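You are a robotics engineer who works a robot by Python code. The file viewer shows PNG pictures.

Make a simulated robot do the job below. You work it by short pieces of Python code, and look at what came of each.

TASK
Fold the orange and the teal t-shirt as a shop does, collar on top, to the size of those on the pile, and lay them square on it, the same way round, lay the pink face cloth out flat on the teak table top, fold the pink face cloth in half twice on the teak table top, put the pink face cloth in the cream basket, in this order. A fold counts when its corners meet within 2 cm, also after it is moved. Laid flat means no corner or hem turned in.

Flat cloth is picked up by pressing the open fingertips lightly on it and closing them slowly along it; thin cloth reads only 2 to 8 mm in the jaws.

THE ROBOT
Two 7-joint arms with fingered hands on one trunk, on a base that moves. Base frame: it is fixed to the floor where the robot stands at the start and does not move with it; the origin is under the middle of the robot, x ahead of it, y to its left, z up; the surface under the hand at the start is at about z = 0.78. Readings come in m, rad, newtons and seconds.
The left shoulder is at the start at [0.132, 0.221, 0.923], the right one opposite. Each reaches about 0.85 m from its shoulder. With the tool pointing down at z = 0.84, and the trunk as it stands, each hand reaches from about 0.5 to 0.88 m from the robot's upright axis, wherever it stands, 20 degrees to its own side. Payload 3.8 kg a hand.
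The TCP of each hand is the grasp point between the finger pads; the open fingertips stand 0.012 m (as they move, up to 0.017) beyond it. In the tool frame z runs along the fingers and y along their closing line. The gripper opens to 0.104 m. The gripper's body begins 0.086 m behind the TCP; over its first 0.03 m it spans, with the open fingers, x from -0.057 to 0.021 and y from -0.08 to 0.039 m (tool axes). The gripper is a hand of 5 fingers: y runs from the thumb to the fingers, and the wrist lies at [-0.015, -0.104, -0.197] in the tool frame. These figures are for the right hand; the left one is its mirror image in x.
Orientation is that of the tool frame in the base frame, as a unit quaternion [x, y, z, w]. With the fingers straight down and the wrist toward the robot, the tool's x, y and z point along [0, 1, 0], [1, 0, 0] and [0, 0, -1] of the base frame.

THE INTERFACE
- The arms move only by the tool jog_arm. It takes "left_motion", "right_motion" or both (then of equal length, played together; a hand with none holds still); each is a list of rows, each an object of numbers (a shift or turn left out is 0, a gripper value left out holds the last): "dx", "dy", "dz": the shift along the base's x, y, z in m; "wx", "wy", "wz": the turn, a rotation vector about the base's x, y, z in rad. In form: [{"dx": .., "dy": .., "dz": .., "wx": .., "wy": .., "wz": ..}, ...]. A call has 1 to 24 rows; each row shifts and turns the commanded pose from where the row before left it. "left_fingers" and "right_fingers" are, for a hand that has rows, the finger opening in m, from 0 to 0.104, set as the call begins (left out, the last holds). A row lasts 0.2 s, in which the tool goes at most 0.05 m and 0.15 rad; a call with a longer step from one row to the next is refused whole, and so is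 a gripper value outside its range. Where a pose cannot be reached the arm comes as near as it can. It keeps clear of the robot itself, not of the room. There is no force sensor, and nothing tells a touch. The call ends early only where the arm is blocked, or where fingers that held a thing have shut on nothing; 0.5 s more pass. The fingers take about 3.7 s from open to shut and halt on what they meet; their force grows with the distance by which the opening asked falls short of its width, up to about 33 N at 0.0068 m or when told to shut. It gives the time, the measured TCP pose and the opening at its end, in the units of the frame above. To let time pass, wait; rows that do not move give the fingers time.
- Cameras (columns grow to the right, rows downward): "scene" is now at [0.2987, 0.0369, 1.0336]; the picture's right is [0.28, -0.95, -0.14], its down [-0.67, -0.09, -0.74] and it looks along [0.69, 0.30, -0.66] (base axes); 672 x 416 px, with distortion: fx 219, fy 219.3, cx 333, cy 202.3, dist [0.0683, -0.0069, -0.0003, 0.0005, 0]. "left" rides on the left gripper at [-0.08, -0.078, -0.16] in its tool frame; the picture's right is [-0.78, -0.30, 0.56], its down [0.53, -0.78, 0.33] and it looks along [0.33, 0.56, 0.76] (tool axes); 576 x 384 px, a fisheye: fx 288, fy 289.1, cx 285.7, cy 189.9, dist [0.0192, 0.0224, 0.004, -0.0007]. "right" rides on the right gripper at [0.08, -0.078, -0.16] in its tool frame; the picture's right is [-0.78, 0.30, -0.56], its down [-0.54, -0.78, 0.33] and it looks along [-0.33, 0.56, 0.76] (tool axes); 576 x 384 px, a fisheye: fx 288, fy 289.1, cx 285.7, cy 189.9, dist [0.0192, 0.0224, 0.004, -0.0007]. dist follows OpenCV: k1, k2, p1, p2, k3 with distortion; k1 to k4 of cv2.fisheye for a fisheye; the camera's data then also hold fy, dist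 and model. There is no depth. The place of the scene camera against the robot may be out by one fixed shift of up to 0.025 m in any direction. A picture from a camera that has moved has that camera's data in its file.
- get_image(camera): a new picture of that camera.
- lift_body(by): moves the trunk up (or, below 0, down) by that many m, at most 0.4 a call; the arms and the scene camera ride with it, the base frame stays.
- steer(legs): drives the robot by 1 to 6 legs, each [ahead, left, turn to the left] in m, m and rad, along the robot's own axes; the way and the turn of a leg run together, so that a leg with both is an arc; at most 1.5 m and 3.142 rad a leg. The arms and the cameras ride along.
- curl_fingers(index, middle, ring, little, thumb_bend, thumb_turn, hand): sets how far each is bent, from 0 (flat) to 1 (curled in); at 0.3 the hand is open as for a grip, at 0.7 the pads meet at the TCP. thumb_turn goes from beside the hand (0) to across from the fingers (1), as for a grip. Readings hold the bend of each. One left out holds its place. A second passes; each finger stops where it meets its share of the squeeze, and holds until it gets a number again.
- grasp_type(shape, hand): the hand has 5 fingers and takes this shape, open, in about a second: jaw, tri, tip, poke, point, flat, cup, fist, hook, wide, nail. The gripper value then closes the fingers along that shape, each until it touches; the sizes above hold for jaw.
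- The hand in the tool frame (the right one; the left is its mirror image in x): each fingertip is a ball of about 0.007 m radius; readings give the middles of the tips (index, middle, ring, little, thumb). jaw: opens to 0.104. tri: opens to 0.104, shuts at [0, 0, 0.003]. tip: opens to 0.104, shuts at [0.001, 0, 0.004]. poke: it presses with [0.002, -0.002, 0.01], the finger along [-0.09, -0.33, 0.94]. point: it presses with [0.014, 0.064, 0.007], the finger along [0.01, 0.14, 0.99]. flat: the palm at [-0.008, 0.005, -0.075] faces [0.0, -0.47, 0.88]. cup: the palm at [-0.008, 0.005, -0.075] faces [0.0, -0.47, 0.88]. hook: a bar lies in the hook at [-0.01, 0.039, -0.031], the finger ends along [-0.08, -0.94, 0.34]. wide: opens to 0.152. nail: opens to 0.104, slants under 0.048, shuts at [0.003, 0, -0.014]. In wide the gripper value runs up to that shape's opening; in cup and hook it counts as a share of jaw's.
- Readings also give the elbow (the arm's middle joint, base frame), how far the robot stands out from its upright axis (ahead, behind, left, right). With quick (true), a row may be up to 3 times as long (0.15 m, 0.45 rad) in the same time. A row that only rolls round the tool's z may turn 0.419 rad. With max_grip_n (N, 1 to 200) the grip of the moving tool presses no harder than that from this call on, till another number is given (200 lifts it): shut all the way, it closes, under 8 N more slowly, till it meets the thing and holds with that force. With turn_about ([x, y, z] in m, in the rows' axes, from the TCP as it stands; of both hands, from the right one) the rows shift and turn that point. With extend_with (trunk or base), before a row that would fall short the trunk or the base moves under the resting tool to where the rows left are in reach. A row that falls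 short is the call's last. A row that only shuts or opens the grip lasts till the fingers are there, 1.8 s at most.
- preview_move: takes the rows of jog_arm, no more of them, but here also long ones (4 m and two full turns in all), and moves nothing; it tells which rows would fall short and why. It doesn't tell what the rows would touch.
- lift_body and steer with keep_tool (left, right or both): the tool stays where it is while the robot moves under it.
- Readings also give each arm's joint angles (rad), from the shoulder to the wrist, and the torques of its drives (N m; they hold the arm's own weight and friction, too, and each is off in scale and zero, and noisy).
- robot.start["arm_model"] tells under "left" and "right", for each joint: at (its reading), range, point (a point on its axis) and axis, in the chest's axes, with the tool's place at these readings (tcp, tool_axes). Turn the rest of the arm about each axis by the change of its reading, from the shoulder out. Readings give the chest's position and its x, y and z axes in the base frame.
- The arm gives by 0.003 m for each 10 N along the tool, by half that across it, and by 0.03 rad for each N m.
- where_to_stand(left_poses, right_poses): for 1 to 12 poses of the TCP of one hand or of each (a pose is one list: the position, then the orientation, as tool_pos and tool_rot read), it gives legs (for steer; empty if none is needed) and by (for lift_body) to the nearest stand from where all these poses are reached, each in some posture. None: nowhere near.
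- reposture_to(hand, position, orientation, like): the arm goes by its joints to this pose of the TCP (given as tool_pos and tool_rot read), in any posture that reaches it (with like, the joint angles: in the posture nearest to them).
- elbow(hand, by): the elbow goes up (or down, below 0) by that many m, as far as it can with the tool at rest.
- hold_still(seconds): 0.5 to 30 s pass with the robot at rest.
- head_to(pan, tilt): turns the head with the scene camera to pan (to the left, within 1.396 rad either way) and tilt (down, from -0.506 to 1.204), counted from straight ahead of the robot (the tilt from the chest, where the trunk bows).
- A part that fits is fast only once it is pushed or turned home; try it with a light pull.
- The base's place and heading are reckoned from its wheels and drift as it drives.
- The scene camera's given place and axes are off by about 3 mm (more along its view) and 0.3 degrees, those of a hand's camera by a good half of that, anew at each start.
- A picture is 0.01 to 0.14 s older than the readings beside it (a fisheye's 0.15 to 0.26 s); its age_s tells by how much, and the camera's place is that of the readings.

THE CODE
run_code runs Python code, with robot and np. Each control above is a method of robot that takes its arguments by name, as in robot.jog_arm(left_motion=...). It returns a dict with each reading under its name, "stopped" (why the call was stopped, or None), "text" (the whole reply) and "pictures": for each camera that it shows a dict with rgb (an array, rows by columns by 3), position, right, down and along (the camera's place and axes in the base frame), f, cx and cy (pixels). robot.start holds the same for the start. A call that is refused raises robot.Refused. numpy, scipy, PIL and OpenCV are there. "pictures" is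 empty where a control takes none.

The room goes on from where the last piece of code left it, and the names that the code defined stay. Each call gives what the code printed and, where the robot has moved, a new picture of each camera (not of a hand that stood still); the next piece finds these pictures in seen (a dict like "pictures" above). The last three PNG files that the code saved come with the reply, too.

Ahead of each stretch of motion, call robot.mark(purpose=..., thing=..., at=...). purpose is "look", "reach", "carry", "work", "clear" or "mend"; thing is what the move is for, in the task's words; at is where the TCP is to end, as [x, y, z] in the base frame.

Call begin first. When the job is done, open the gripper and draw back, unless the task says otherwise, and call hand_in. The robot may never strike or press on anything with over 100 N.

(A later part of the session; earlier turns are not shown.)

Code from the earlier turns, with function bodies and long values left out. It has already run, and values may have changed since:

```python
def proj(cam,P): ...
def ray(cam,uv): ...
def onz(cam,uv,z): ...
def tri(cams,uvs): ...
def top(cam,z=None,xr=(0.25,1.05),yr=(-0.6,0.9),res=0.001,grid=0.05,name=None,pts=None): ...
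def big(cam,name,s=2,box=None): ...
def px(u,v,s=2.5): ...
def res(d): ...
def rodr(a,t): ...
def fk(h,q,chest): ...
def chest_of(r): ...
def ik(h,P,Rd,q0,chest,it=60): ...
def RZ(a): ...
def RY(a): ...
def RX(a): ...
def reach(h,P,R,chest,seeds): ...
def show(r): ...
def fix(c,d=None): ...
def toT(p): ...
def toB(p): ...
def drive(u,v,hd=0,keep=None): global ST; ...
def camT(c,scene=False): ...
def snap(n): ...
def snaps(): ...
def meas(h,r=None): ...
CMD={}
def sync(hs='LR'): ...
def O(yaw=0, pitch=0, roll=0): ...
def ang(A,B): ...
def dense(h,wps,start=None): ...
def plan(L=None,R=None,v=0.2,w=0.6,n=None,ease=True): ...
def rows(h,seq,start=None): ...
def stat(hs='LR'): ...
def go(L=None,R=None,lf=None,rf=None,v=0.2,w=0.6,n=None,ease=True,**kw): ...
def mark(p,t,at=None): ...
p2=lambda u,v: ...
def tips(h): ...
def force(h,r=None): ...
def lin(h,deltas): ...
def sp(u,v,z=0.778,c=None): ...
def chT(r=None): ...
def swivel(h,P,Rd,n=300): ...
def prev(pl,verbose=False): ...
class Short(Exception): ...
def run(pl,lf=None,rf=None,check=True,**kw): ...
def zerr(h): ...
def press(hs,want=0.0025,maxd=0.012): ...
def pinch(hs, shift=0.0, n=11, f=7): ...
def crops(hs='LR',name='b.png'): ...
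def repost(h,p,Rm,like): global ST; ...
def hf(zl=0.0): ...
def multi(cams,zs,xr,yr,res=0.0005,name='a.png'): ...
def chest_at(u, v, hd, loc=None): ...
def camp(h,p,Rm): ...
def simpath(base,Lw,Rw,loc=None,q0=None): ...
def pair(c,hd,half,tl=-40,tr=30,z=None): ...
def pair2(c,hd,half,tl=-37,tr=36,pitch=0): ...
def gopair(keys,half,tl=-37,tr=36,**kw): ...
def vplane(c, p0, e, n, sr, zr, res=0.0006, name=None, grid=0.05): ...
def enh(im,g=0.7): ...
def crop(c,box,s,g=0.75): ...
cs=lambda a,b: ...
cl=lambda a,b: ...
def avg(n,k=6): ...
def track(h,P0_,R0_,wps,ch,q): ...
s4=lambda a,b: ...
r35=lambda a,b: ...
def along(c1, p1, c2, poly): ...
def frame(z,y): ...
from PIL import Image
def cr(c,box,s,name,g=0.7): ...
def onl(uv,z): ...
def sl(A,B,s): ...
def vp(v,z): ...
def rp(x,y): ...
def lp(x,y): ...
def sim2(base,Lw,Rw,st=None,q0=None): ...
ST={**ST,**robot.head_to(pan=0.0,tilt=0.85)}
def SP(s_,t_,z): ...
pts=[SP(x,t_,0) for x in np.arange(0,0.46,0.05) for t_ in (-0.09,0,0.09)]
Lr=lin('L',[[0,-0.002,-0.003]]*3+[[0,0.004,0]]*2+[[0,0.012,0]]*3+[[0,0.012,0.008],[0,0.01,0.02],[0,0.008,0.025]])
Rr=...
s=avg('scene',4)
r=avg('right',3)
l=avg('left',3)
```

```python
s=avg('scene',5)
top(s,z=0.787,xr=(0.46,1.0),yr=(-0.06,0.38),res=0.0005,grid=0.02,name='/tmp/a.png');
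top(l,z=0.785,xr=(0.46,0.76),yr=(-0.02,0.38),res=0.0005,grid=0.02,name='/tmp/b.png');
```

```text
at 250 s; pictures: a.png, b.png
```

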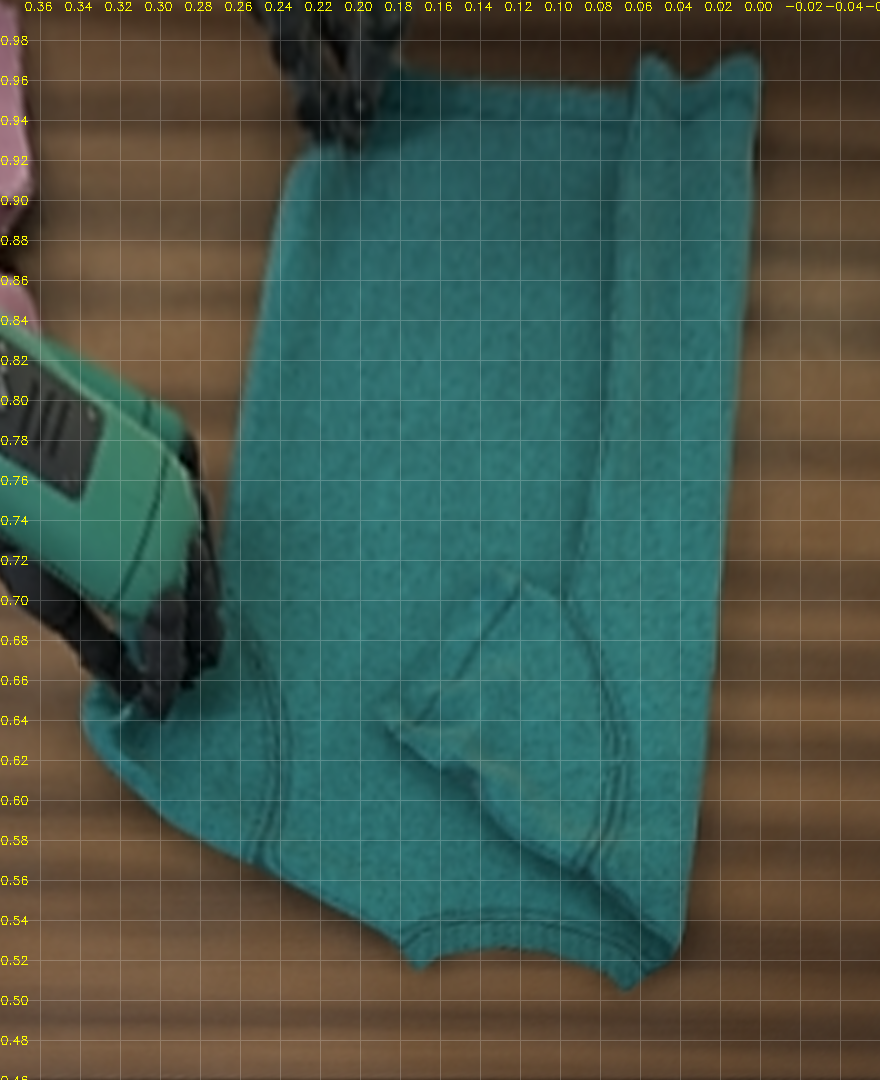

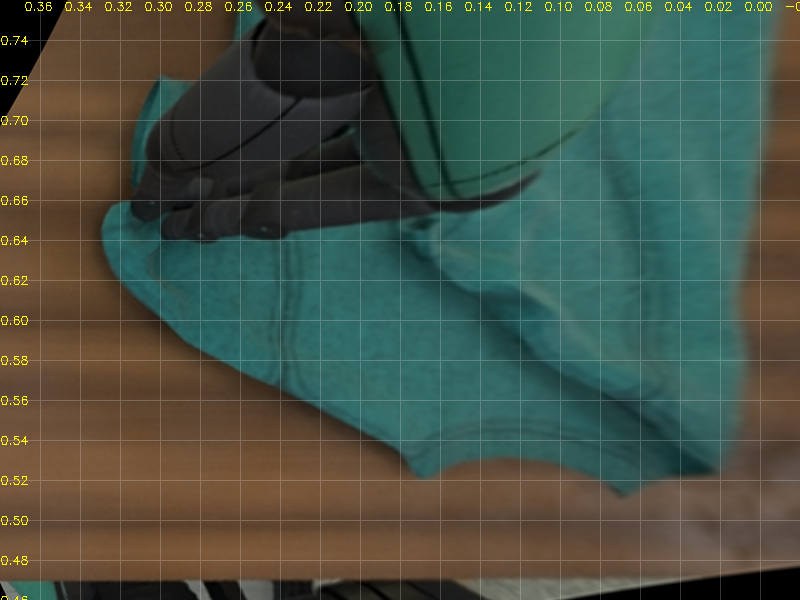

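```python
Lw=[([0.649,0.255,0.842],O(-104,0,0)),([0.643,0.198,0.874],O(-100,-5,0)),([0.638,0.155,0.848],O(-97,-9,0)),([0.634,0.118,0.818],O(-95,-12,0))]
Rw=[([0.930,0.195,0.807],O(73,5,-8)),([0.928,0.180,0.817],O(75,11,-8)),([0.927,0.167,0.814],O(77,17,-8)),([0.926,0.157,0.807],O(78,22,-8))]
mark('work','teal t-shirt',list(Lw[-1][0]))
go(Lw,Rw,v=0.11,w=0.55)
r=avg('right',4); l=avg('left',4); s=avg('scene',4)
Image.fromarray(np.hstack([top(c,z=0.789,xr=(0.46,1.0),yr=(-0.04,0.28),res=0.0007,grid=0.02) for c in (s,l,r)])).save('/tmp/a.png')
cr(r,(0,100,400,384),3,'b.png',0.7)
```

```text
L [0.6342 0.1188 0.8181] err mm [0.2 0.8 0.1] deg 0.1 gap 0.0 elb [0.52 0.47 1.12] q [ 1.81  0.14 -1.85  1.58  1.85 -0.92 -0.54] tq [13.63, 0.78, 7.6, -0.31, 0.16, 0.5, -0.01]
R [0.9248 0.1582 0.8066] err mm [-1.2  1.2 -0.4] deg 0.2 gap 0.0 elb [ 0.57 -0.12  0.97] q [ 1.09  0.53 -0.75  0.98  1.76 -0.94 -1.26] tq [23.28, 1.67, 5.72, 3.3, 0.89, 0.72, 0.01]
at 253 s; pictures: scene, right, left, a.png, b.png
```

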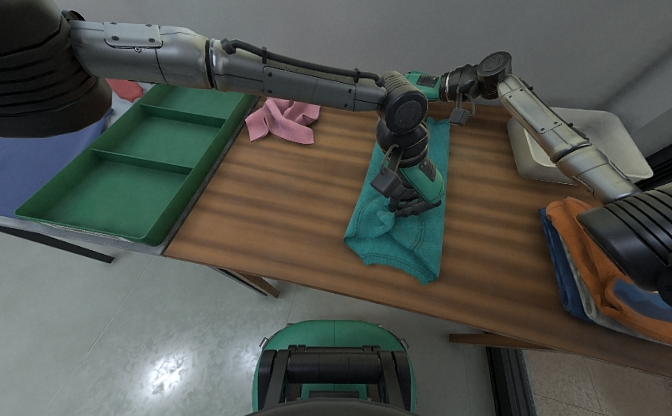

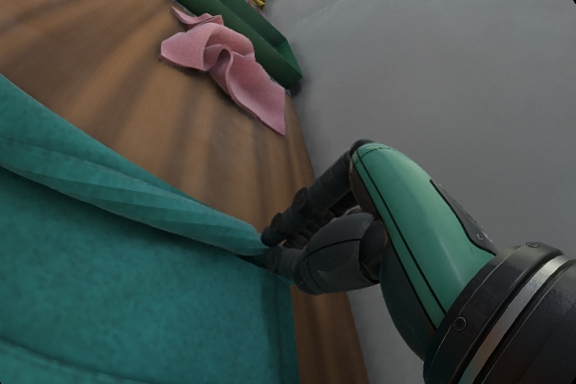

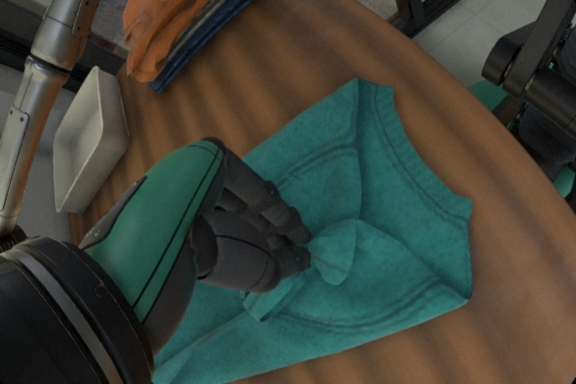

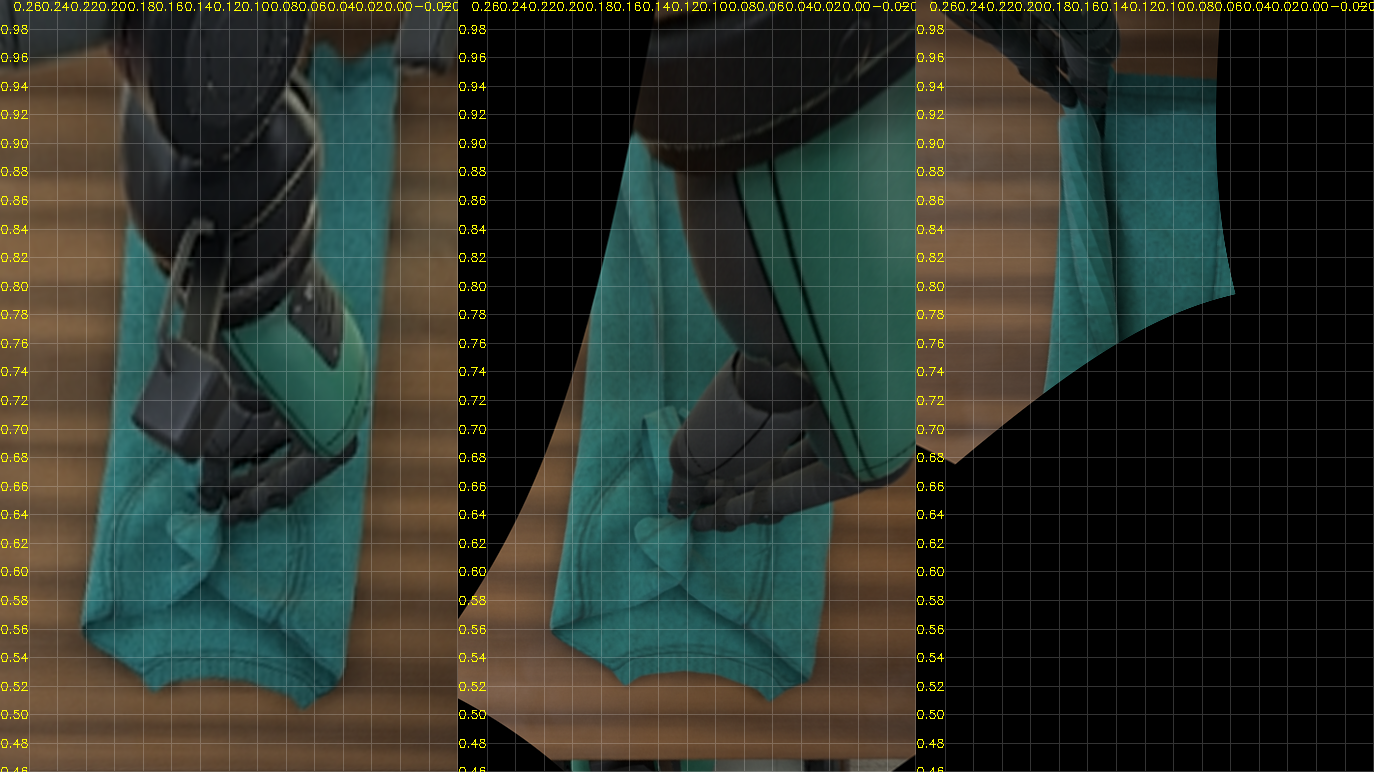

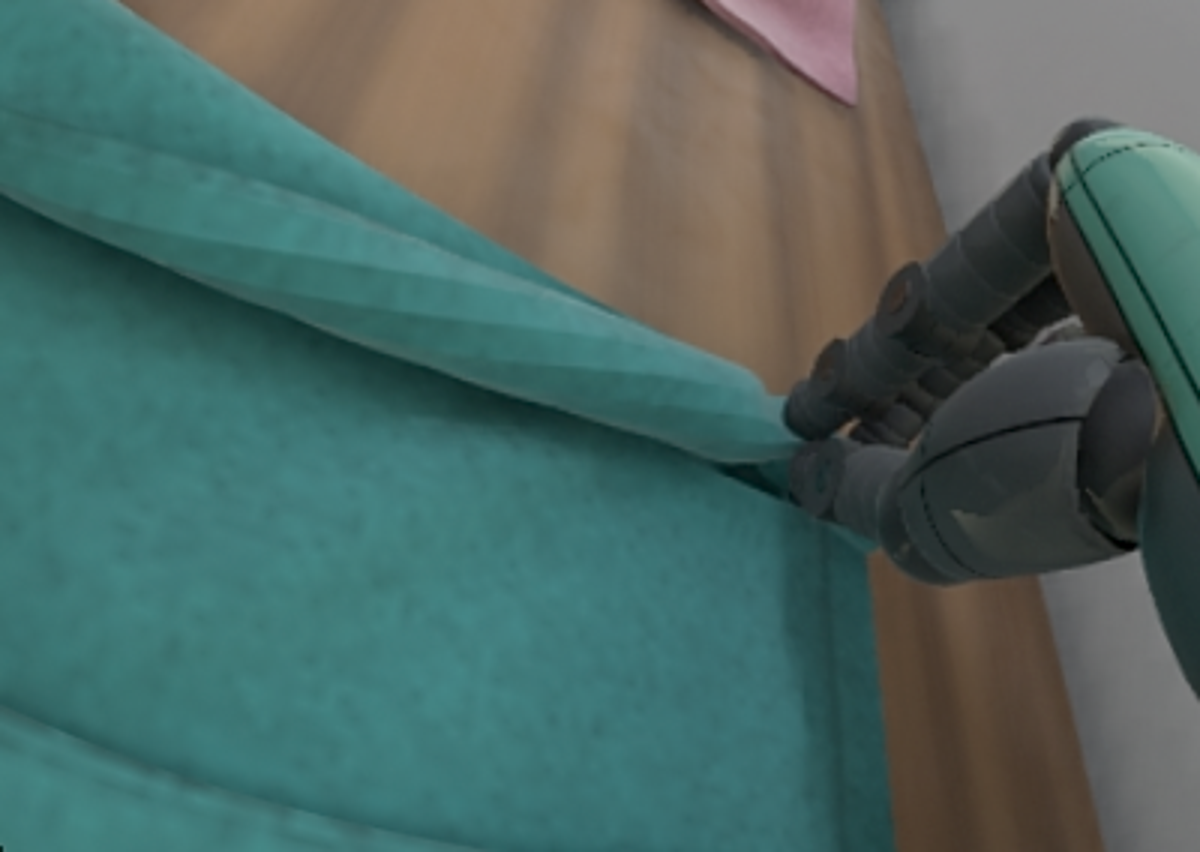

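```python
mark('clear','teal t-shirt',[0.63,0.04,0.87])
def seq(keys,ns):
    # keys: list of (pos,R) starting after the present command; ns rows for each
    def f(h):
        p,Rm=CMD[h];o=[]
        for (P,R1),n in zip(keys[h],ns):
            P=np.array(P,float)
            for k in range(1,n+1): o.append((p+(P-p)*k/n,sl(Rm,R1,k/n)))
            p,Rm=P,R1
        return o
    return {h:f(h) for h in keys}
K={'L':[([0.631,0.108,0.812],O(-95,-12,0)),([0.630,0.100,0.812],O(-95,-8,0)),([0.627,0.052,0.810],O(-95,0,0)),([0.63,0.045,0.87],O(-85,0,0))],
   'R':[([0.926,0.153,0.807],O(78,22,-8)),([0.925,0.145,0.807],O(78,16,-8)),([0.922,0.095,0.802],O(78,0,-8)),([0.915,0.08,0.865],O(66,0,-8))]}
run(seq(K,[2,3,5,3]),lf=0.03,rf=0.03)
r=avg('right',4); l=avg('left',4); s=avg('scene',4)
Image.fromarray(np.hstack([top(c,z=0.789,xr=(0.46,1.0),yr=(-0.04,0.28),res=0.0007,grid=0.05) for c in (s,l,r)])).save('/tmp/a.png')
cr(r,(0,50,400,384),3,'b.png',0.7)
```

```text
L [0.63   0.046  0.8703] err mm [-0.   1.   0.3] deg 0.2 gap 0.031 elb [0.52 0.45 1.13] q [ 1.85  0.09 -1.78  1.62  1.83 -0.73 -0.28] tq [13.31, 0.2, 8.19, -1.11, 0.15, 0.6, 0.02]
R [0.9147 0.0809 0.8654] err mm [-0.3  0.9  0.4] deg 0.5 gap 0.0304 elb [ 0.57 -0.17  1.02] q [ 1.3   0.74 -0.96  1.26  1.4  -1.11 -0.64] tq [23.21, 1.64, 7.21, 1.83, 0.42, 0.83, 0.05]
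at 256 s; pictures: scene, right, left, a.png, b.png
```

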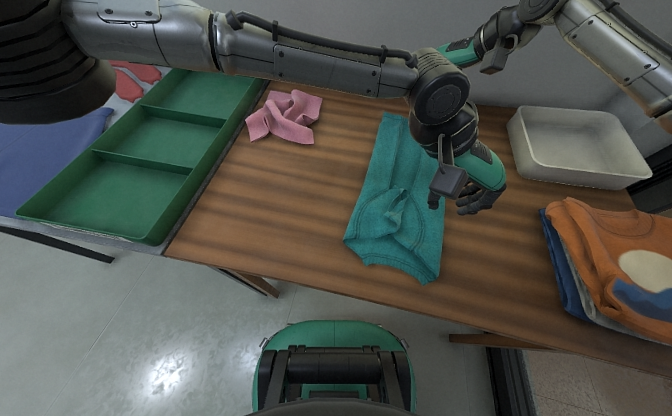

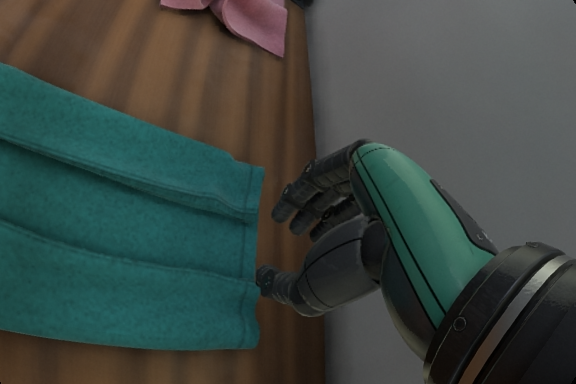

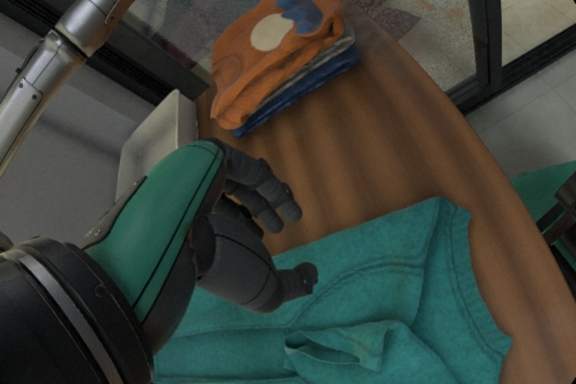

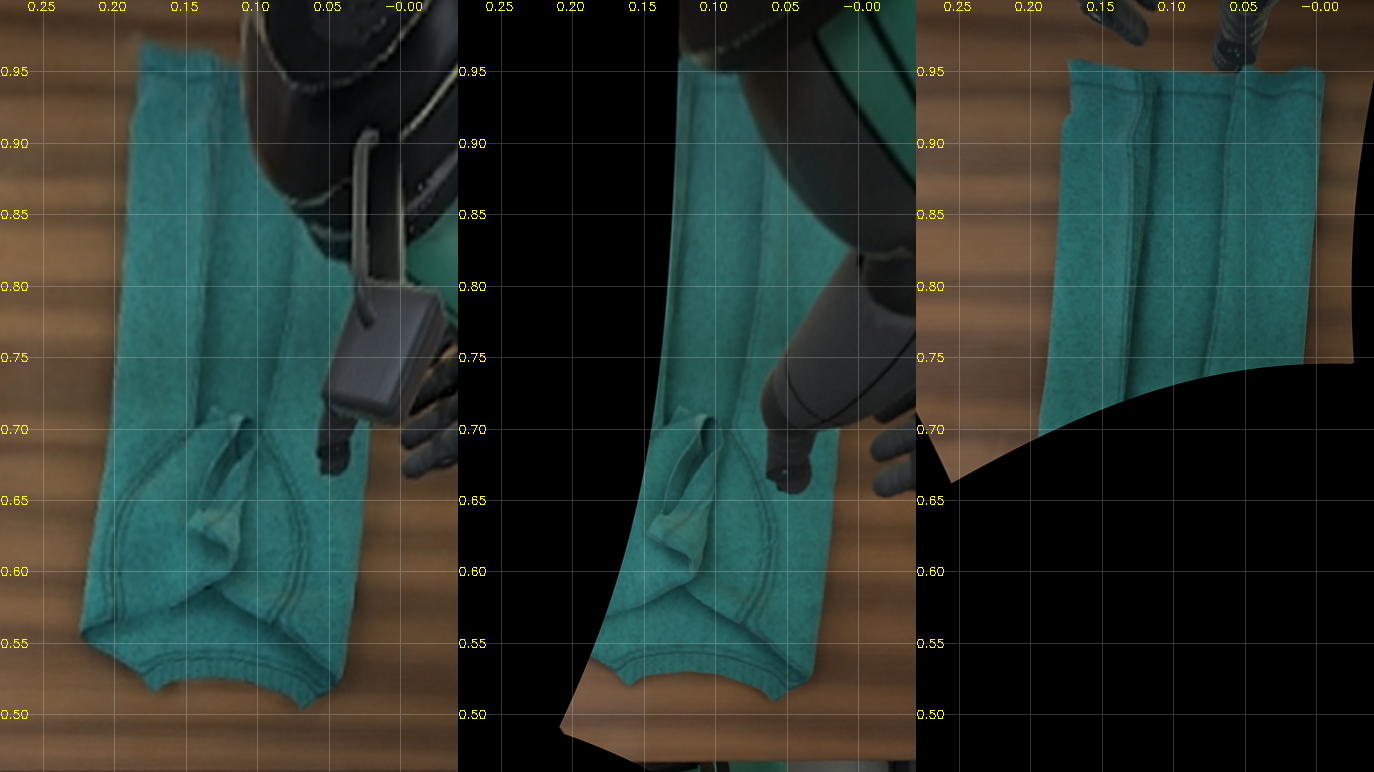

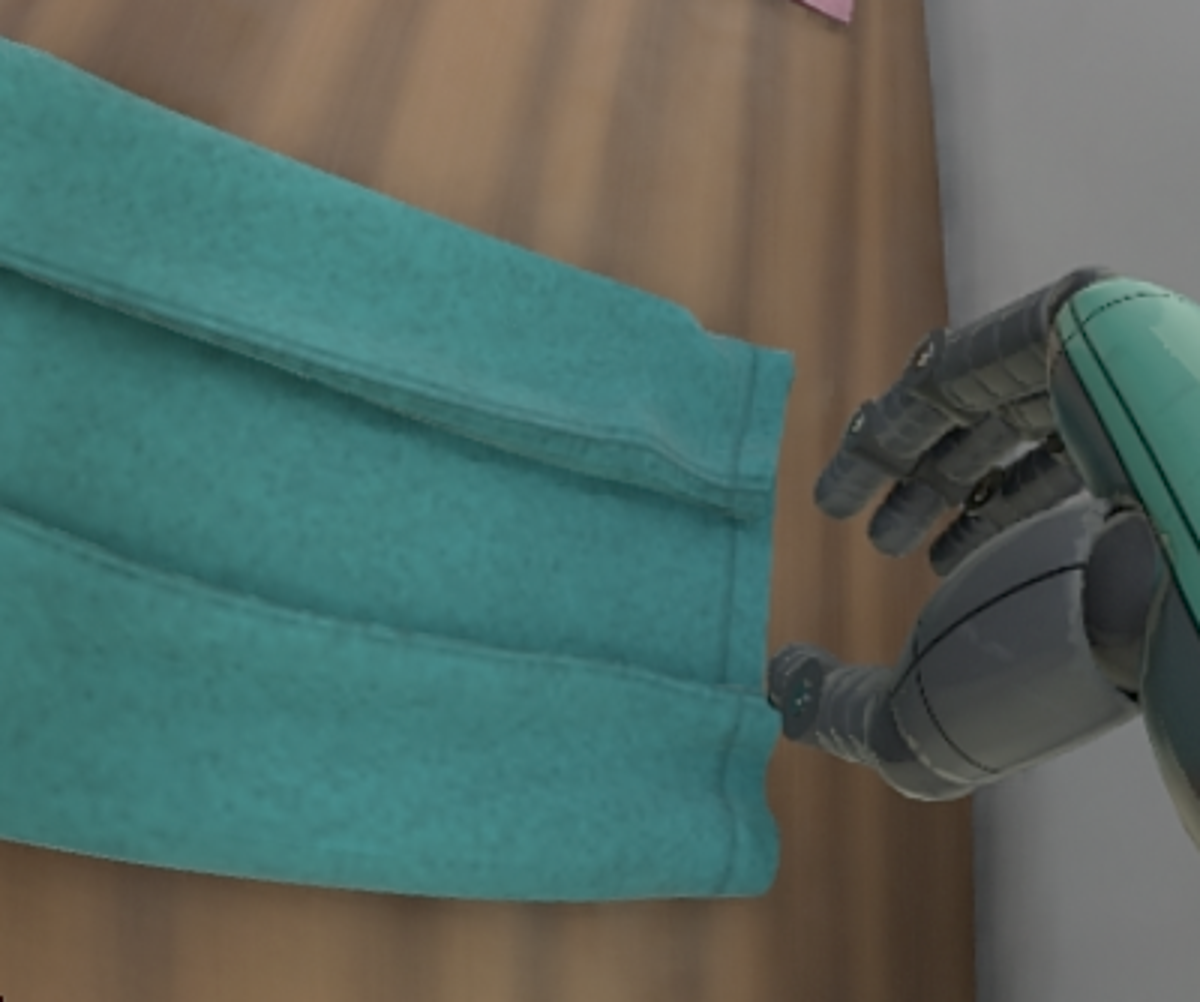

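```python
mark('mend','teal t-shirt',[0.628,0.06,0.806])
go(L=[([0.636,0.13,0.865],O(-92,-10,0)),([0.637,0.172,0.83],O(-95,-15,0)),([0.636,0.165,0.808],O(-95,-15,0)),([0.633,0.12,0.807],O(-95,-15,0)),([0.629,0.066,0.807],O(-95,-15,0)),([0.635,0.05,0.835],O(-92,-12,0)),([0.68,0.09,0.89],O(-75,0,0))],lf=0.016,v=0.12,w=0.7)
l=avg('left',4); s=avg('scene',4)
Image.fromarray(np.hstack([top(c,z=0.789,xr=(0.46,0.8),yr=(-0.04,0.28),res=0.0005,grid=0.05) for c in (s,l)])).save('/tmp/a.png')
```

```text
L [0.6804 0.0912 0.89  ] err mm [0.4 1.2 0. ] deg 0.3 gap 0.0169 elb [0.51 0.49 1.11] q [ 1.78  0.21 -1.66  1.59  1.71 -0.84 -0.18] tq [13.58, -0.27, 8.12, -0.62, 0.14, 0.61, -0.04]
at 261 s; pictures: scene, left, a.png
```

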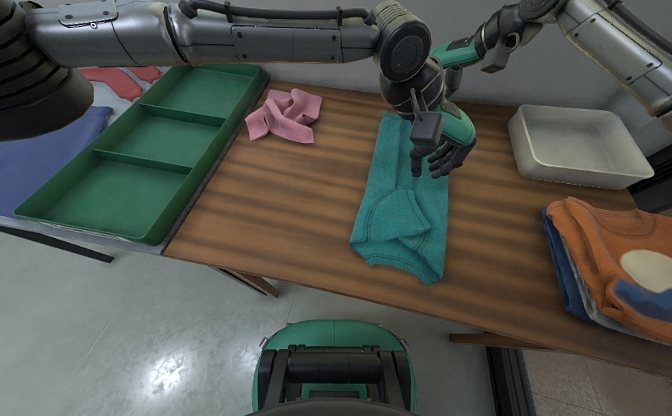

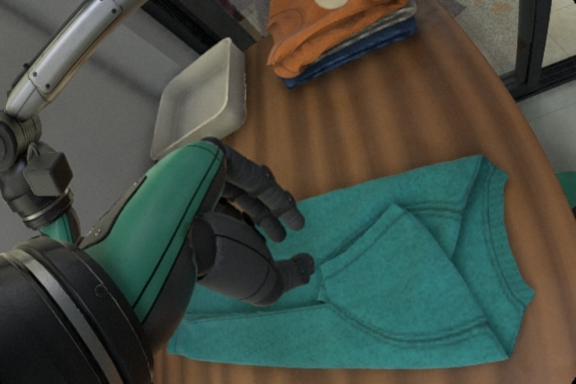

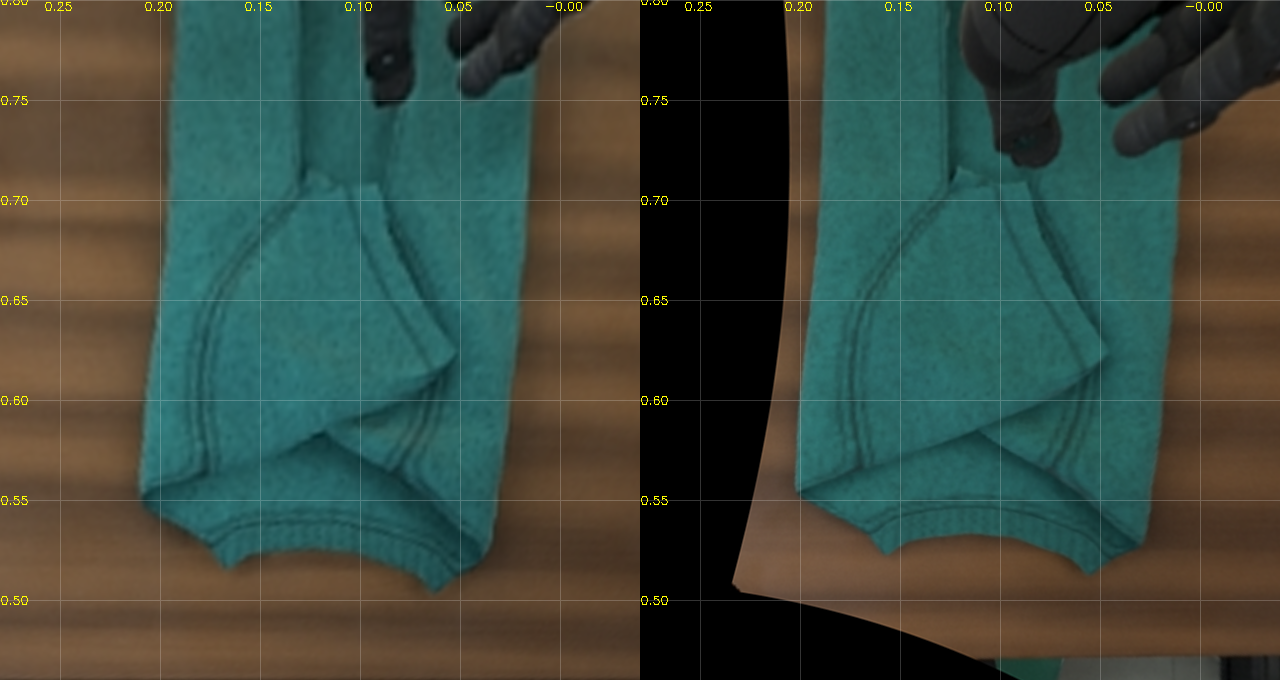

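```python
def keysLR(keys,half,tl=-37,tr=36):
    W=[pair2(k[0],k[1],half,tl,tr,k[2] if len(k)>2 else 0) for k in keys]
    return [w[0] for w in W],[w[1] for w in W]
for B in [(0.225,0.125,-3)]:
    Lw,Rw=keysLR([([0.93,0.085,0.84],-4,3),([0.93,0.085,0.793],-4,3),([0.85,0.09,0.89],-4,0),([0.80,0.094,0.925],-4,-3)],0.06,-35,35)
    q=sim2(B,Lw,Rw)
    print([np.linalg.norm(camp('L',*a)-camp('R',*b)).round(3) for a,b in zip(Lw,Rw)])
Lw,Rw=keysLR([([0.68,0.10,0.925],-4,-3),([0.565,0.11,0.825],-4,-15),([0.52,0.113,0.82],-4,-5)],0.06,-35,35)
sim2((0.105,0.133,-3),Lw,Rw,q0=q);
```

```text
L 0 e0.000 m0.78(j2) elb [0.59 0.41 1.09] wr [0.85 0.22 1.03] q [ 1.71  0.38 -1.75  1.02  1.58 -0.69  0.04]
L 1 e0.000 m0.74(j2) elb [0.59 0.4  1.07] wr [0.85 0.22 0.99] q [ 1.63  0.34 -1.77  0.95  1.58 -0.62  0.01]
L 2 e0.000 m0.76(j3) elb [0.57 0.47 1.13] wr [0.78 0.23 1.09] q [ 1.88  0.6  -1.8   1.49  1.48 -0.8   0.35]
L 3 e0.000 m0.78(j3) elb [0.55 0.5  1.15] wr [0.74 0.23 1.13] q [ 1.97  0.7  -1.79  1.69  1.5  -0.9   0.44]
R 0 e0.000 m0.74(j2) elb [ 0.54 -0.19  1.02] wr [ 0.83 -0.04  1.03] q [ 1.37  0.34 -1.09  1.04  1.06 -0.98 -0.01]
R 1 e0.000 m0.71(j2) elb [ 0.53 -0.18  1.  ] wr [ 0.83 -0.04  0.99] q [ 1.31  0.31 -1.11  0.98  1.05 -0.89 -0.05]
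R 2 e0.000 m0.82(j6) elb [ 0.51 -0.24  1.02] wr [ 0.76 -0.04  1.09] q [ 1.35  0.54 -1.07  1.51  1.05 -1.18  0.24]
R 3 e0.000 m0.69(j6) elb [ 0.51 -0.26  1.03] wr [ 0.72 -0.03  1.13] q [ 1.37  0.62 -1.04  1.7   1.11 -1.32  0.35]
[np.float64(0.078), np.float64(0.078), np.float64(0.078), np.float64(0.078)]
L 0 e0.000 m0.78(j3) elb [0.43 0.5  1.15] wr [0.62 0.24 1.13] q [ 1.97  0.69 -1.79  1.69  1.5  -0.9   0.45]
L 1 e0.000 m0.54(j4) elb [0.41 0.53 1.12] wr [0.55 0.24 1.04] q [ 1.86  0.8  -1.91  1.97  1.4  -0.87  0.65]
L 2 e0.000 m0.25(j4) elb [0.39 0.56 1.12] wr [0.47 0.25 1.02] q [ 1.85  0.91 -1.96  2.26  0.96 -0.87  0.97]
R 0 e0.000 m0.69(j6) elb [ 0.38 -0.25  1.03] wr [ 0.6  -0.03  1.13] q [ 1.37  0.62 -1.04  1.7   1.11 -1.32  0.35]
R 1 e0.000 m0.53(j4) elb [ 0.34 -0.28  0.99] wr [ 0.53 -0.02  1.04] q [ 1.15  0.76 -1.11  1.98  1.1  -1.3   0.53]
R 2 e0.000 m0.25(j4) elb [ 0.31 -0.31  0.99] wr [ 0.45 -0.01  1.02] q [ 1.05  0.89 -1.15  2.27  0.83 -1.24  0.7 ]
at 261 s; pictures: none, as the robot has not moved
```

```python
mark('reach','teal t-shirt',[0.93,0.145,0.793])
drive(0.225,0.128,-3,keep='both');sync();stat()
Lh,Rh=pair2([0.928,0.085,0.838],-4,0.06,-37,37,2)
go([([0.82,0.15,0.885],O(-55,0,0)),Lh],[([0.925,0.035,0.86],O(42,0,-3)),Rh],lf=0.034,rf=0.034,v=0.18,w=0.7)
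r=avg('right',4); l=avg('left',4); s=avg('scene',4)
pts=np.vstack([tips('L'),tips('R')])
Image.fromarray(np.hstack([top(c,z=0.787,xr=(0.82,1.0),yr=(-0.03,0.2),res=0.0004,grid=0.02,pts=pts) for c in (l,r)])).save('/tmp/a.png')
top(s,z=0.787,xr=(0.46,1.0),yr=(-0.06,0.3),res=0.0006,grid=0.05,name='/tmp/b.png');
```

```text
base [0.225 0.129 0.   ] -3.41 None
L [0.6799 0.0885 0.8898] err mm [0. 0. 0.] deg 0.0 gap 0.0169 elb [0.55 0.5  1.12] q [ 1.83  0.71 -1.71  1.95  1.6  -0.82 -0.02] tq [12.68, -0.58, 7.86, -0.51, 0.02, 0.7, -0.03]
R [0.914  0.0783 0.8655] err mm [0. 0. 0.] deg 0.0 gap 0.0304 elb [ 0.55 -0.14  1.04] q [ 1.46  0.17 -1.05  0.81  1.36 -1.11 -0.78] tq [26.98, -1.0, 5.11, 2.49, 0.33, 1.01, 0.0]
L [0.9322 0.1449 0.8373] err mm [ 0.   0.  -0.7] deg 0.3 gap 0.0347 elb [0.59 0.41 1.08] q [ 1.68  0.37 -1.69  0.99  1.6  -0.74 -0.04] tq [17.74, 0.45, 6.38, -0.21, -0.09, 0.8, 0.04]
R [0.9234 0.0249 0.8377] err mm [-0.4 -0.3 -0.3] deg 0.2 gap 0.0338 elb [ 0.54 -0.18  1.02] q [ 1.38  0.33 -1.08  1.01  1.11 -0.99 -0.08] tq [25.11, 0.03, 5.94, 2.98, 0.13, 0.96, 0.1]
at 266 s; pictures: scene, right, left, a.png, b.png
```

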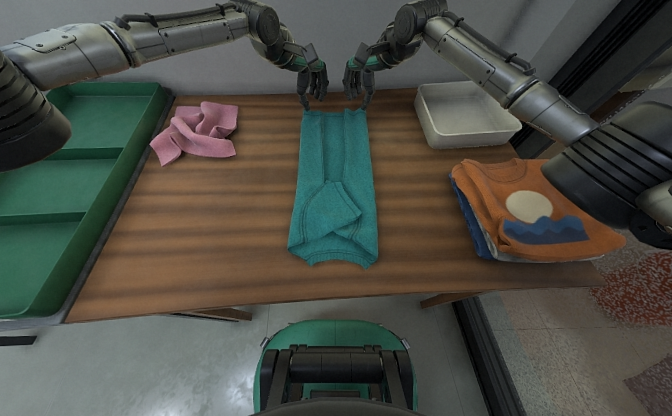

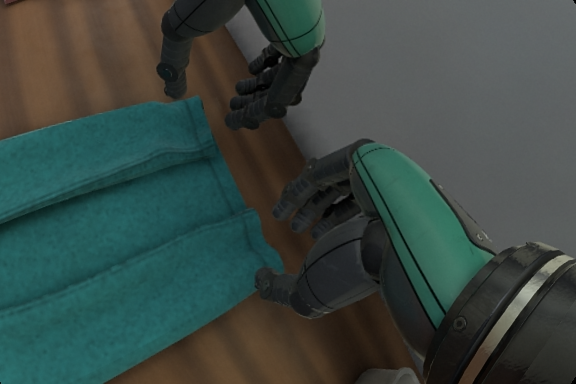

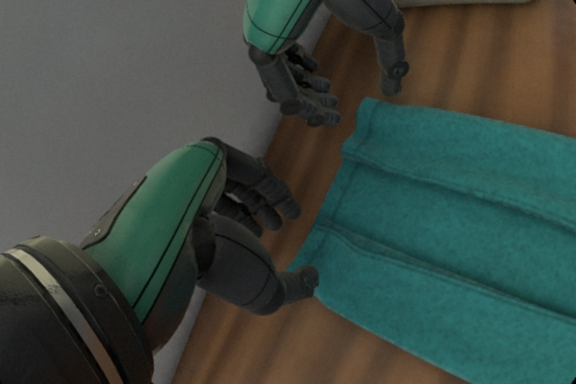

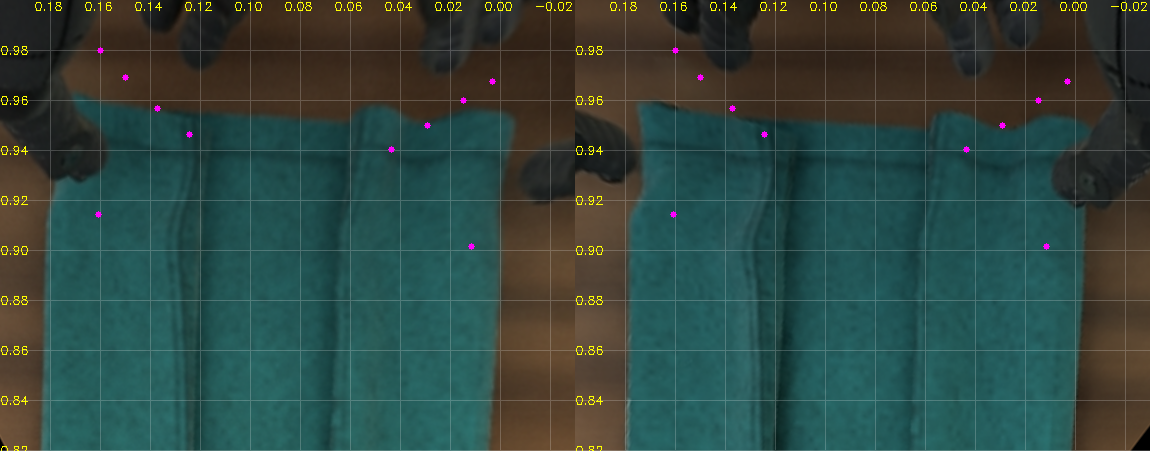

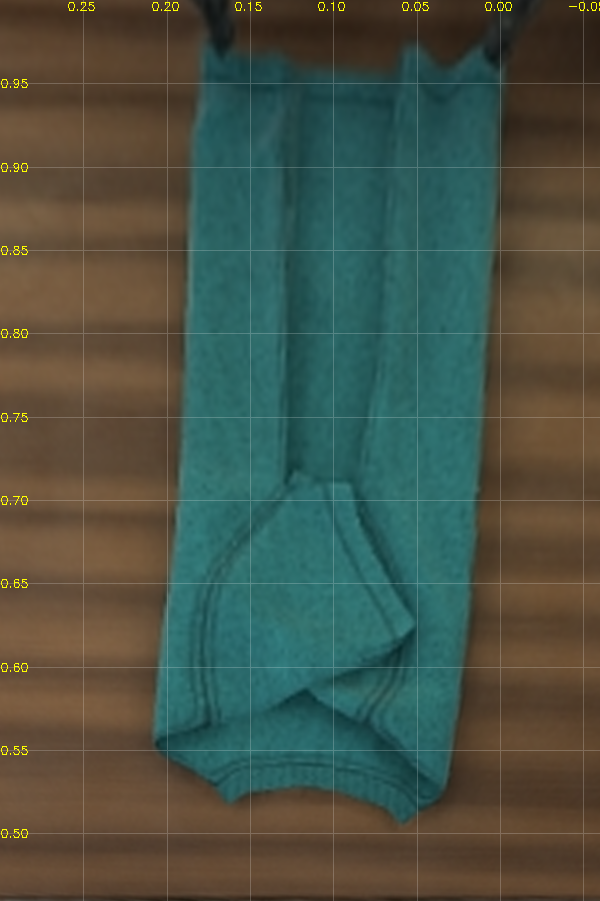

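```python
pL=CMD['L'][0]+[-0.002,-0.002,0];pR_=CMD['R'][0]+[0.001,0.003,0]
RL=O(-41,-1,0);RR_=O(33,-1,0)
mark('reach','teal t-shirt',[pL[0],pL[1],0.793])
go([([pL[0],pL[1],0.806],RL),([pL[0],pL[1],0.7915],RL)],[([pR_[0],pR_[1],0.806],RR_),([pR_[0],pR_[1],0.7915],RR_)],lf=0.03,rf=0.03,v=0.08)
press('LR',want=0.003)
pinch('LR',shift=-0.004,f=9)
r=avg('right',3); l=avg('left',3)
cr(l,(176,60,476,384),3,'a.png',0.7);cr(r,(100,60,400,384),3,'b.png',0.7)
```

```text
L [0.9298 0.1424 0.7938] err mm [-0.4 -0.4  2.3] deg 0.4 gap 0.0313 elb [0.59 0.39 1.06] q [ 1.61  0.3  -1.7   0.86  1.65 -0.72 -0.13] tq [15.46, 0.2, 4.5, -0.05, -0.09, 0.3, 0.0]
R [0.9245 0.0285 0.7941] err mm [-0.3  0.4  2.6] deg 0.3 gap 0.0304 elb [ 0.54 -0.16  1.01] q [ 1.35  0.24 -1.08  0.84  1.13 -0.95 -0.17] tq [21.55, -0.38, 3.92, 2.68, 0.05, 0.58, 0.03]
L [0.9298 0.1424 0.7938] err mm [-0.4 -0.4  2.3] deg 0.4 gap 0.0313 elb [0.59 0.39 1.06] q [ 1.61  0.3  -1.7   0.86  1.65 -0.72 -0.13] tq [15.46, 0.2, 4.5, -0.05, -0.09, 0.3, 0.0]
R [0.9245 0.0285 0.7941] err mm [-0.3  0.4  2.6] deg 0.3 gap 0.0304 elb [ 0.54 -0.16  1.01] q [ 1.35  0.24 -1.08  0.84  1.13 -0.95 -0.17] tq [21.55, -0.38, 3.92, 2.68, 0.05, 0.58, 0.03]
L [0.9272 0.1447 0.7943] err mm [ 0.  -0.8  2.8] deg 0.4 gap 0.0 elb [0.59 0.39 1.07] q [ 1.61  0.31 -1.7   0.89  1.64 -0.72 -0.11] tq [14.63, 1.09, 3.96, -0.61, -0.19, -0.09, -0.09]
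R [0.9214 0.0274 0.7943] err mm [-0.1  1.5  2.8] deg 0.3 gap 0.0 elb [ 0.54 -0.16  1.  ] q [ 1.34  0.26 -1.09  0.88  1.12 -0.95 -0.15] tq [20.42, 0.39, 3.82, 1.61, -0.2, -0.23, -0.01]
L [[-0.0074, 0.0038, 0.0054], [0.0106, 0.0012, 0.0051], [0.0287, 0.0004, 0.0], [0.0435, 0.0006, -0.0124], [-0.0003, -0.0094, 0.0043]]
R [[0.0055, 0.0037, 0.0039], [-0.011, 0.0061, 0.0047], [-0.0276, 0.0002, 0.001], [-0.043, 0.0021, -0.0124], [0.0003, -0.0095, 0.0042]]
at 271 s; pictures: scene, right, left, a.png, b.png
```

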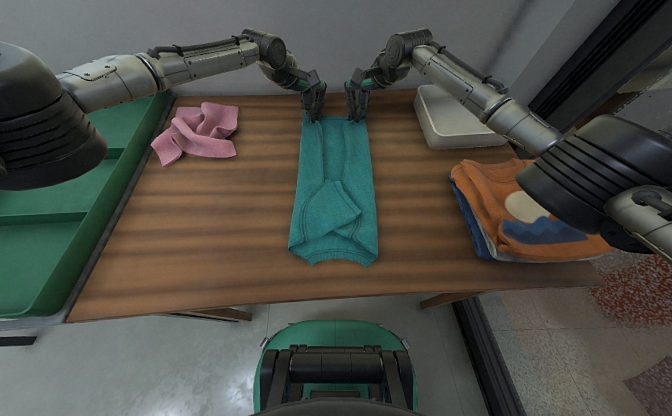

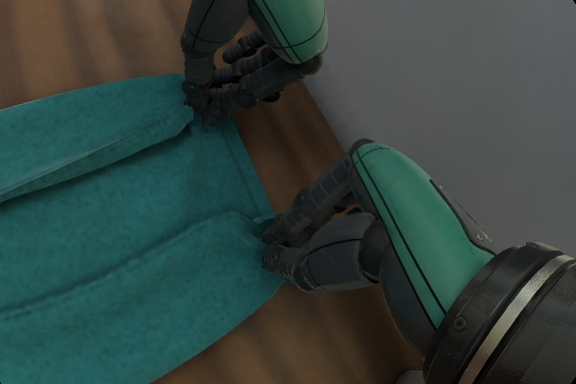

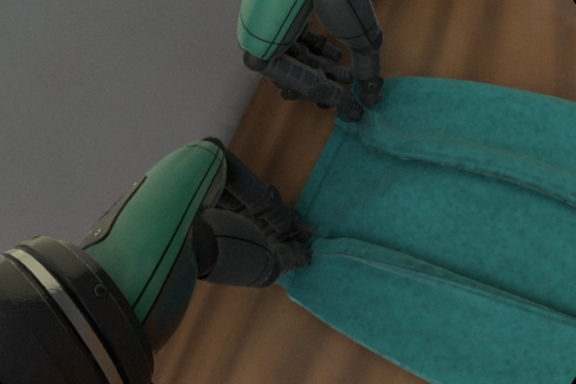

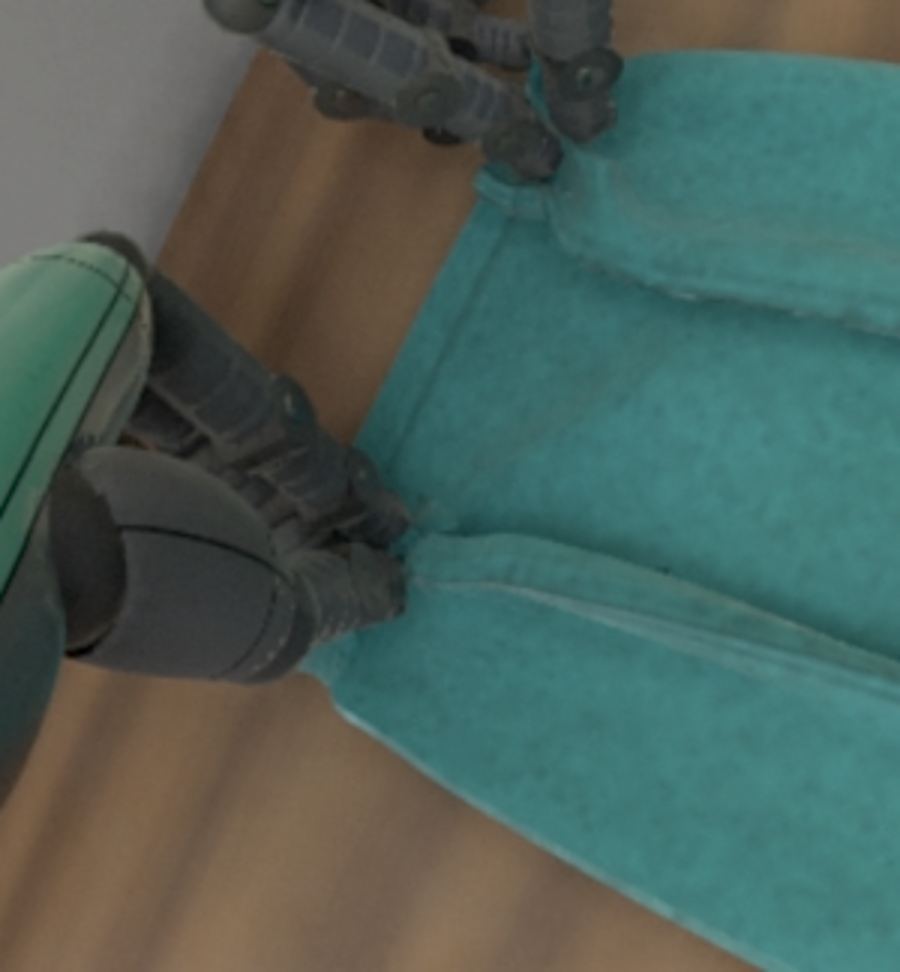

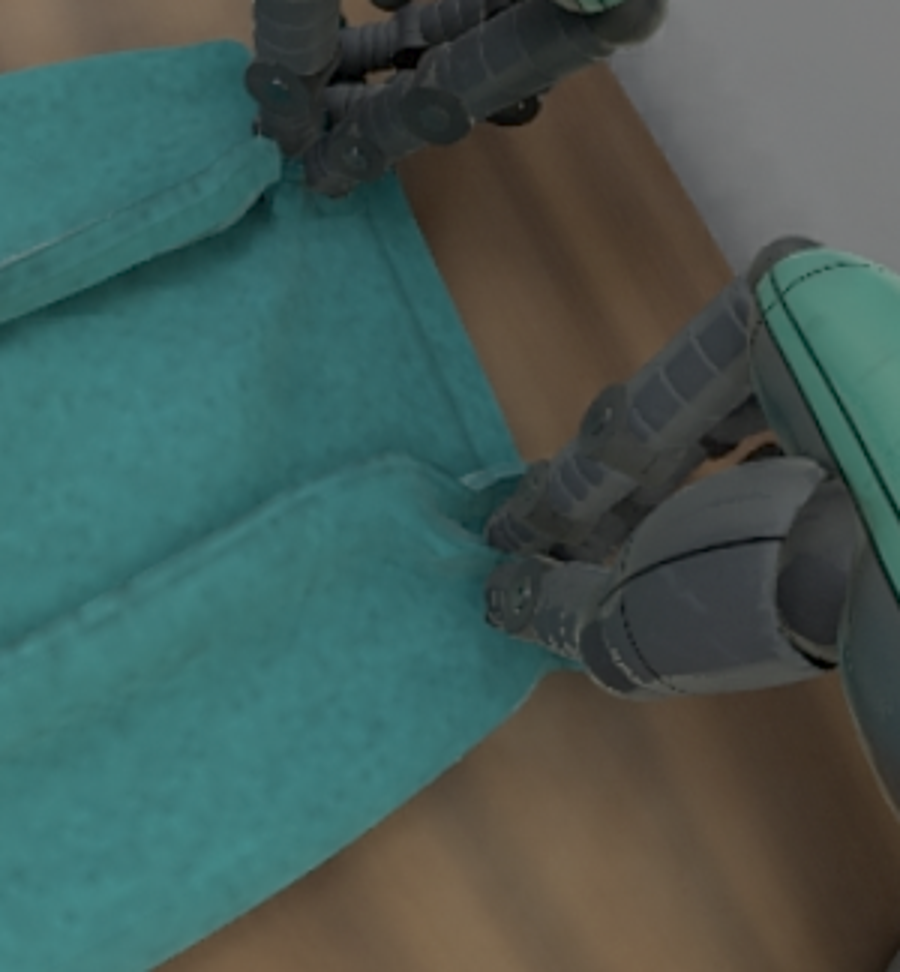

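```python
cL,cR=CMD['L'][0].copy(),CMD['R'][0].copy()
c0=(cL+cR)/2;half=np.linalg.norm(cL-cR)/2;print(c0,half,np.degrees(np.arctan2(-(cL-cR)[0],(cL-cR)[1])))
mark('work','teal t-shirt',[0.57,0.17,0.82])
gopair([([0.905,0.0867,0.83],-3.5,0),([0.80,0.094,0.915],-4,-3)],half+0.001,tl=-37,tr=37,v=0.14)
r=avg('right',3); l=avg('left',3);s=avg('scene',3)
cr(s,(250,20,420,290),4,'a.png',0.7)
```

```text
[0.92431324 0.08572284 0.7915    ] 0.05982332308847589 -2.7337948202036895
L [0.804  0.1545 0.9152] err mm [-0.2 -0.2  0.2] deg 0.2 gap 0.0 elb [0.55 0.5  1.15] q [ 1.93  0.7  -1.77  1.69  1.5  -0.89  0.4 ] tq [14.71, -0.84, 8.34, -1.25, -0.12, 0.54, -0.05]
R [0.7956 0.0326 0.9153] err mm [-0.2 -0.7  0.3] deg 0.0 gap 0.0 elb [ 0.5  -0.26  1.03] q [ 1.36  0.63 -1.05  1.69  1.13 -1.29  0.3 ] tq [21.8, -0.1, 7.72, 1.52, -0.1, 0.96, 0.07]
at 274 s; pictures: scene, right, left, a.png
```

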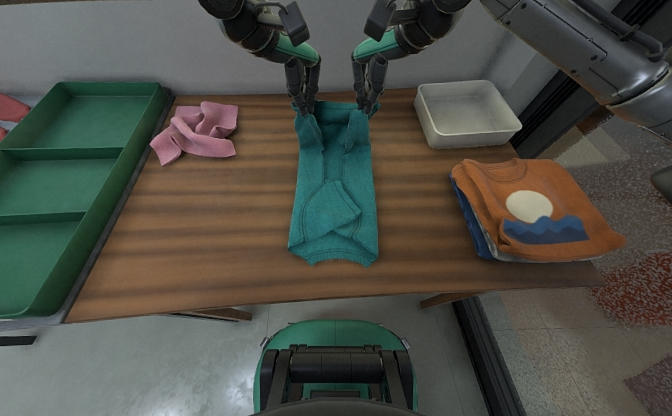

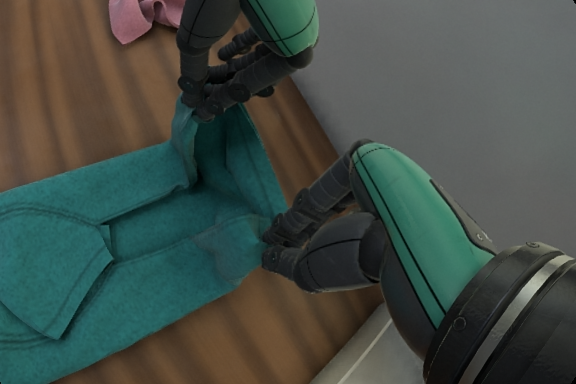

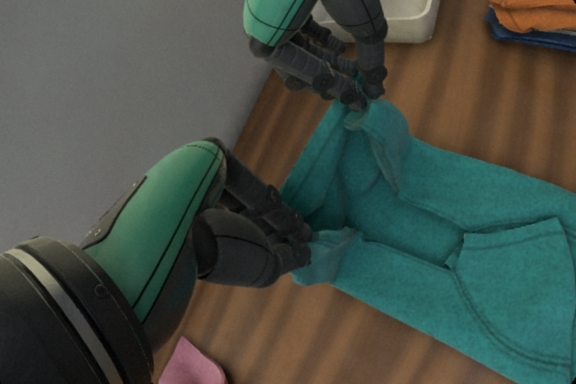

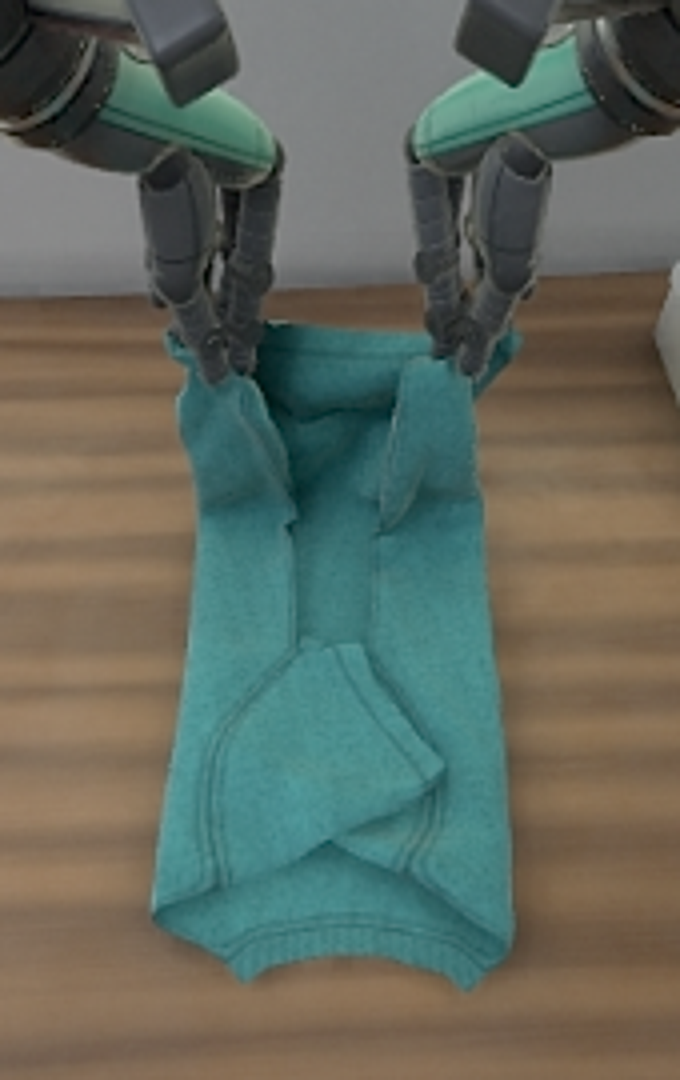

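```python
r=avg('right',6); l=avg('left',6);s=avg('scene',6)
cr(l,(250,60,450,320),5,'a.png',0.65);cr(r,(130,60,330,320),5,'b.png',0.65)
cr(s,(280,80,400,180),10,'c.png',0.65)
print(ST['left_fingertips'],ST['right_fingertips'])
```

```text
[[-0.0067, 0.004, 0.0041], [0.0113, 0.002, 0.0031], [0.0287, 0.0004, 0.0], [0.0435, 0.0006, -0.0124], [-0.0003, -0.0094, 0.0043]] [[0.0055, 0.0037, 0.0039], [-0.0105, 0.0058, 0.003], [-0.0276, 0.0002, 0.001], [-0.043, 0.0021, -0.0124], [0.0003, -0.0095, 0.0042]]
at 274 s; pictures: a.png, b.png, c.png
```

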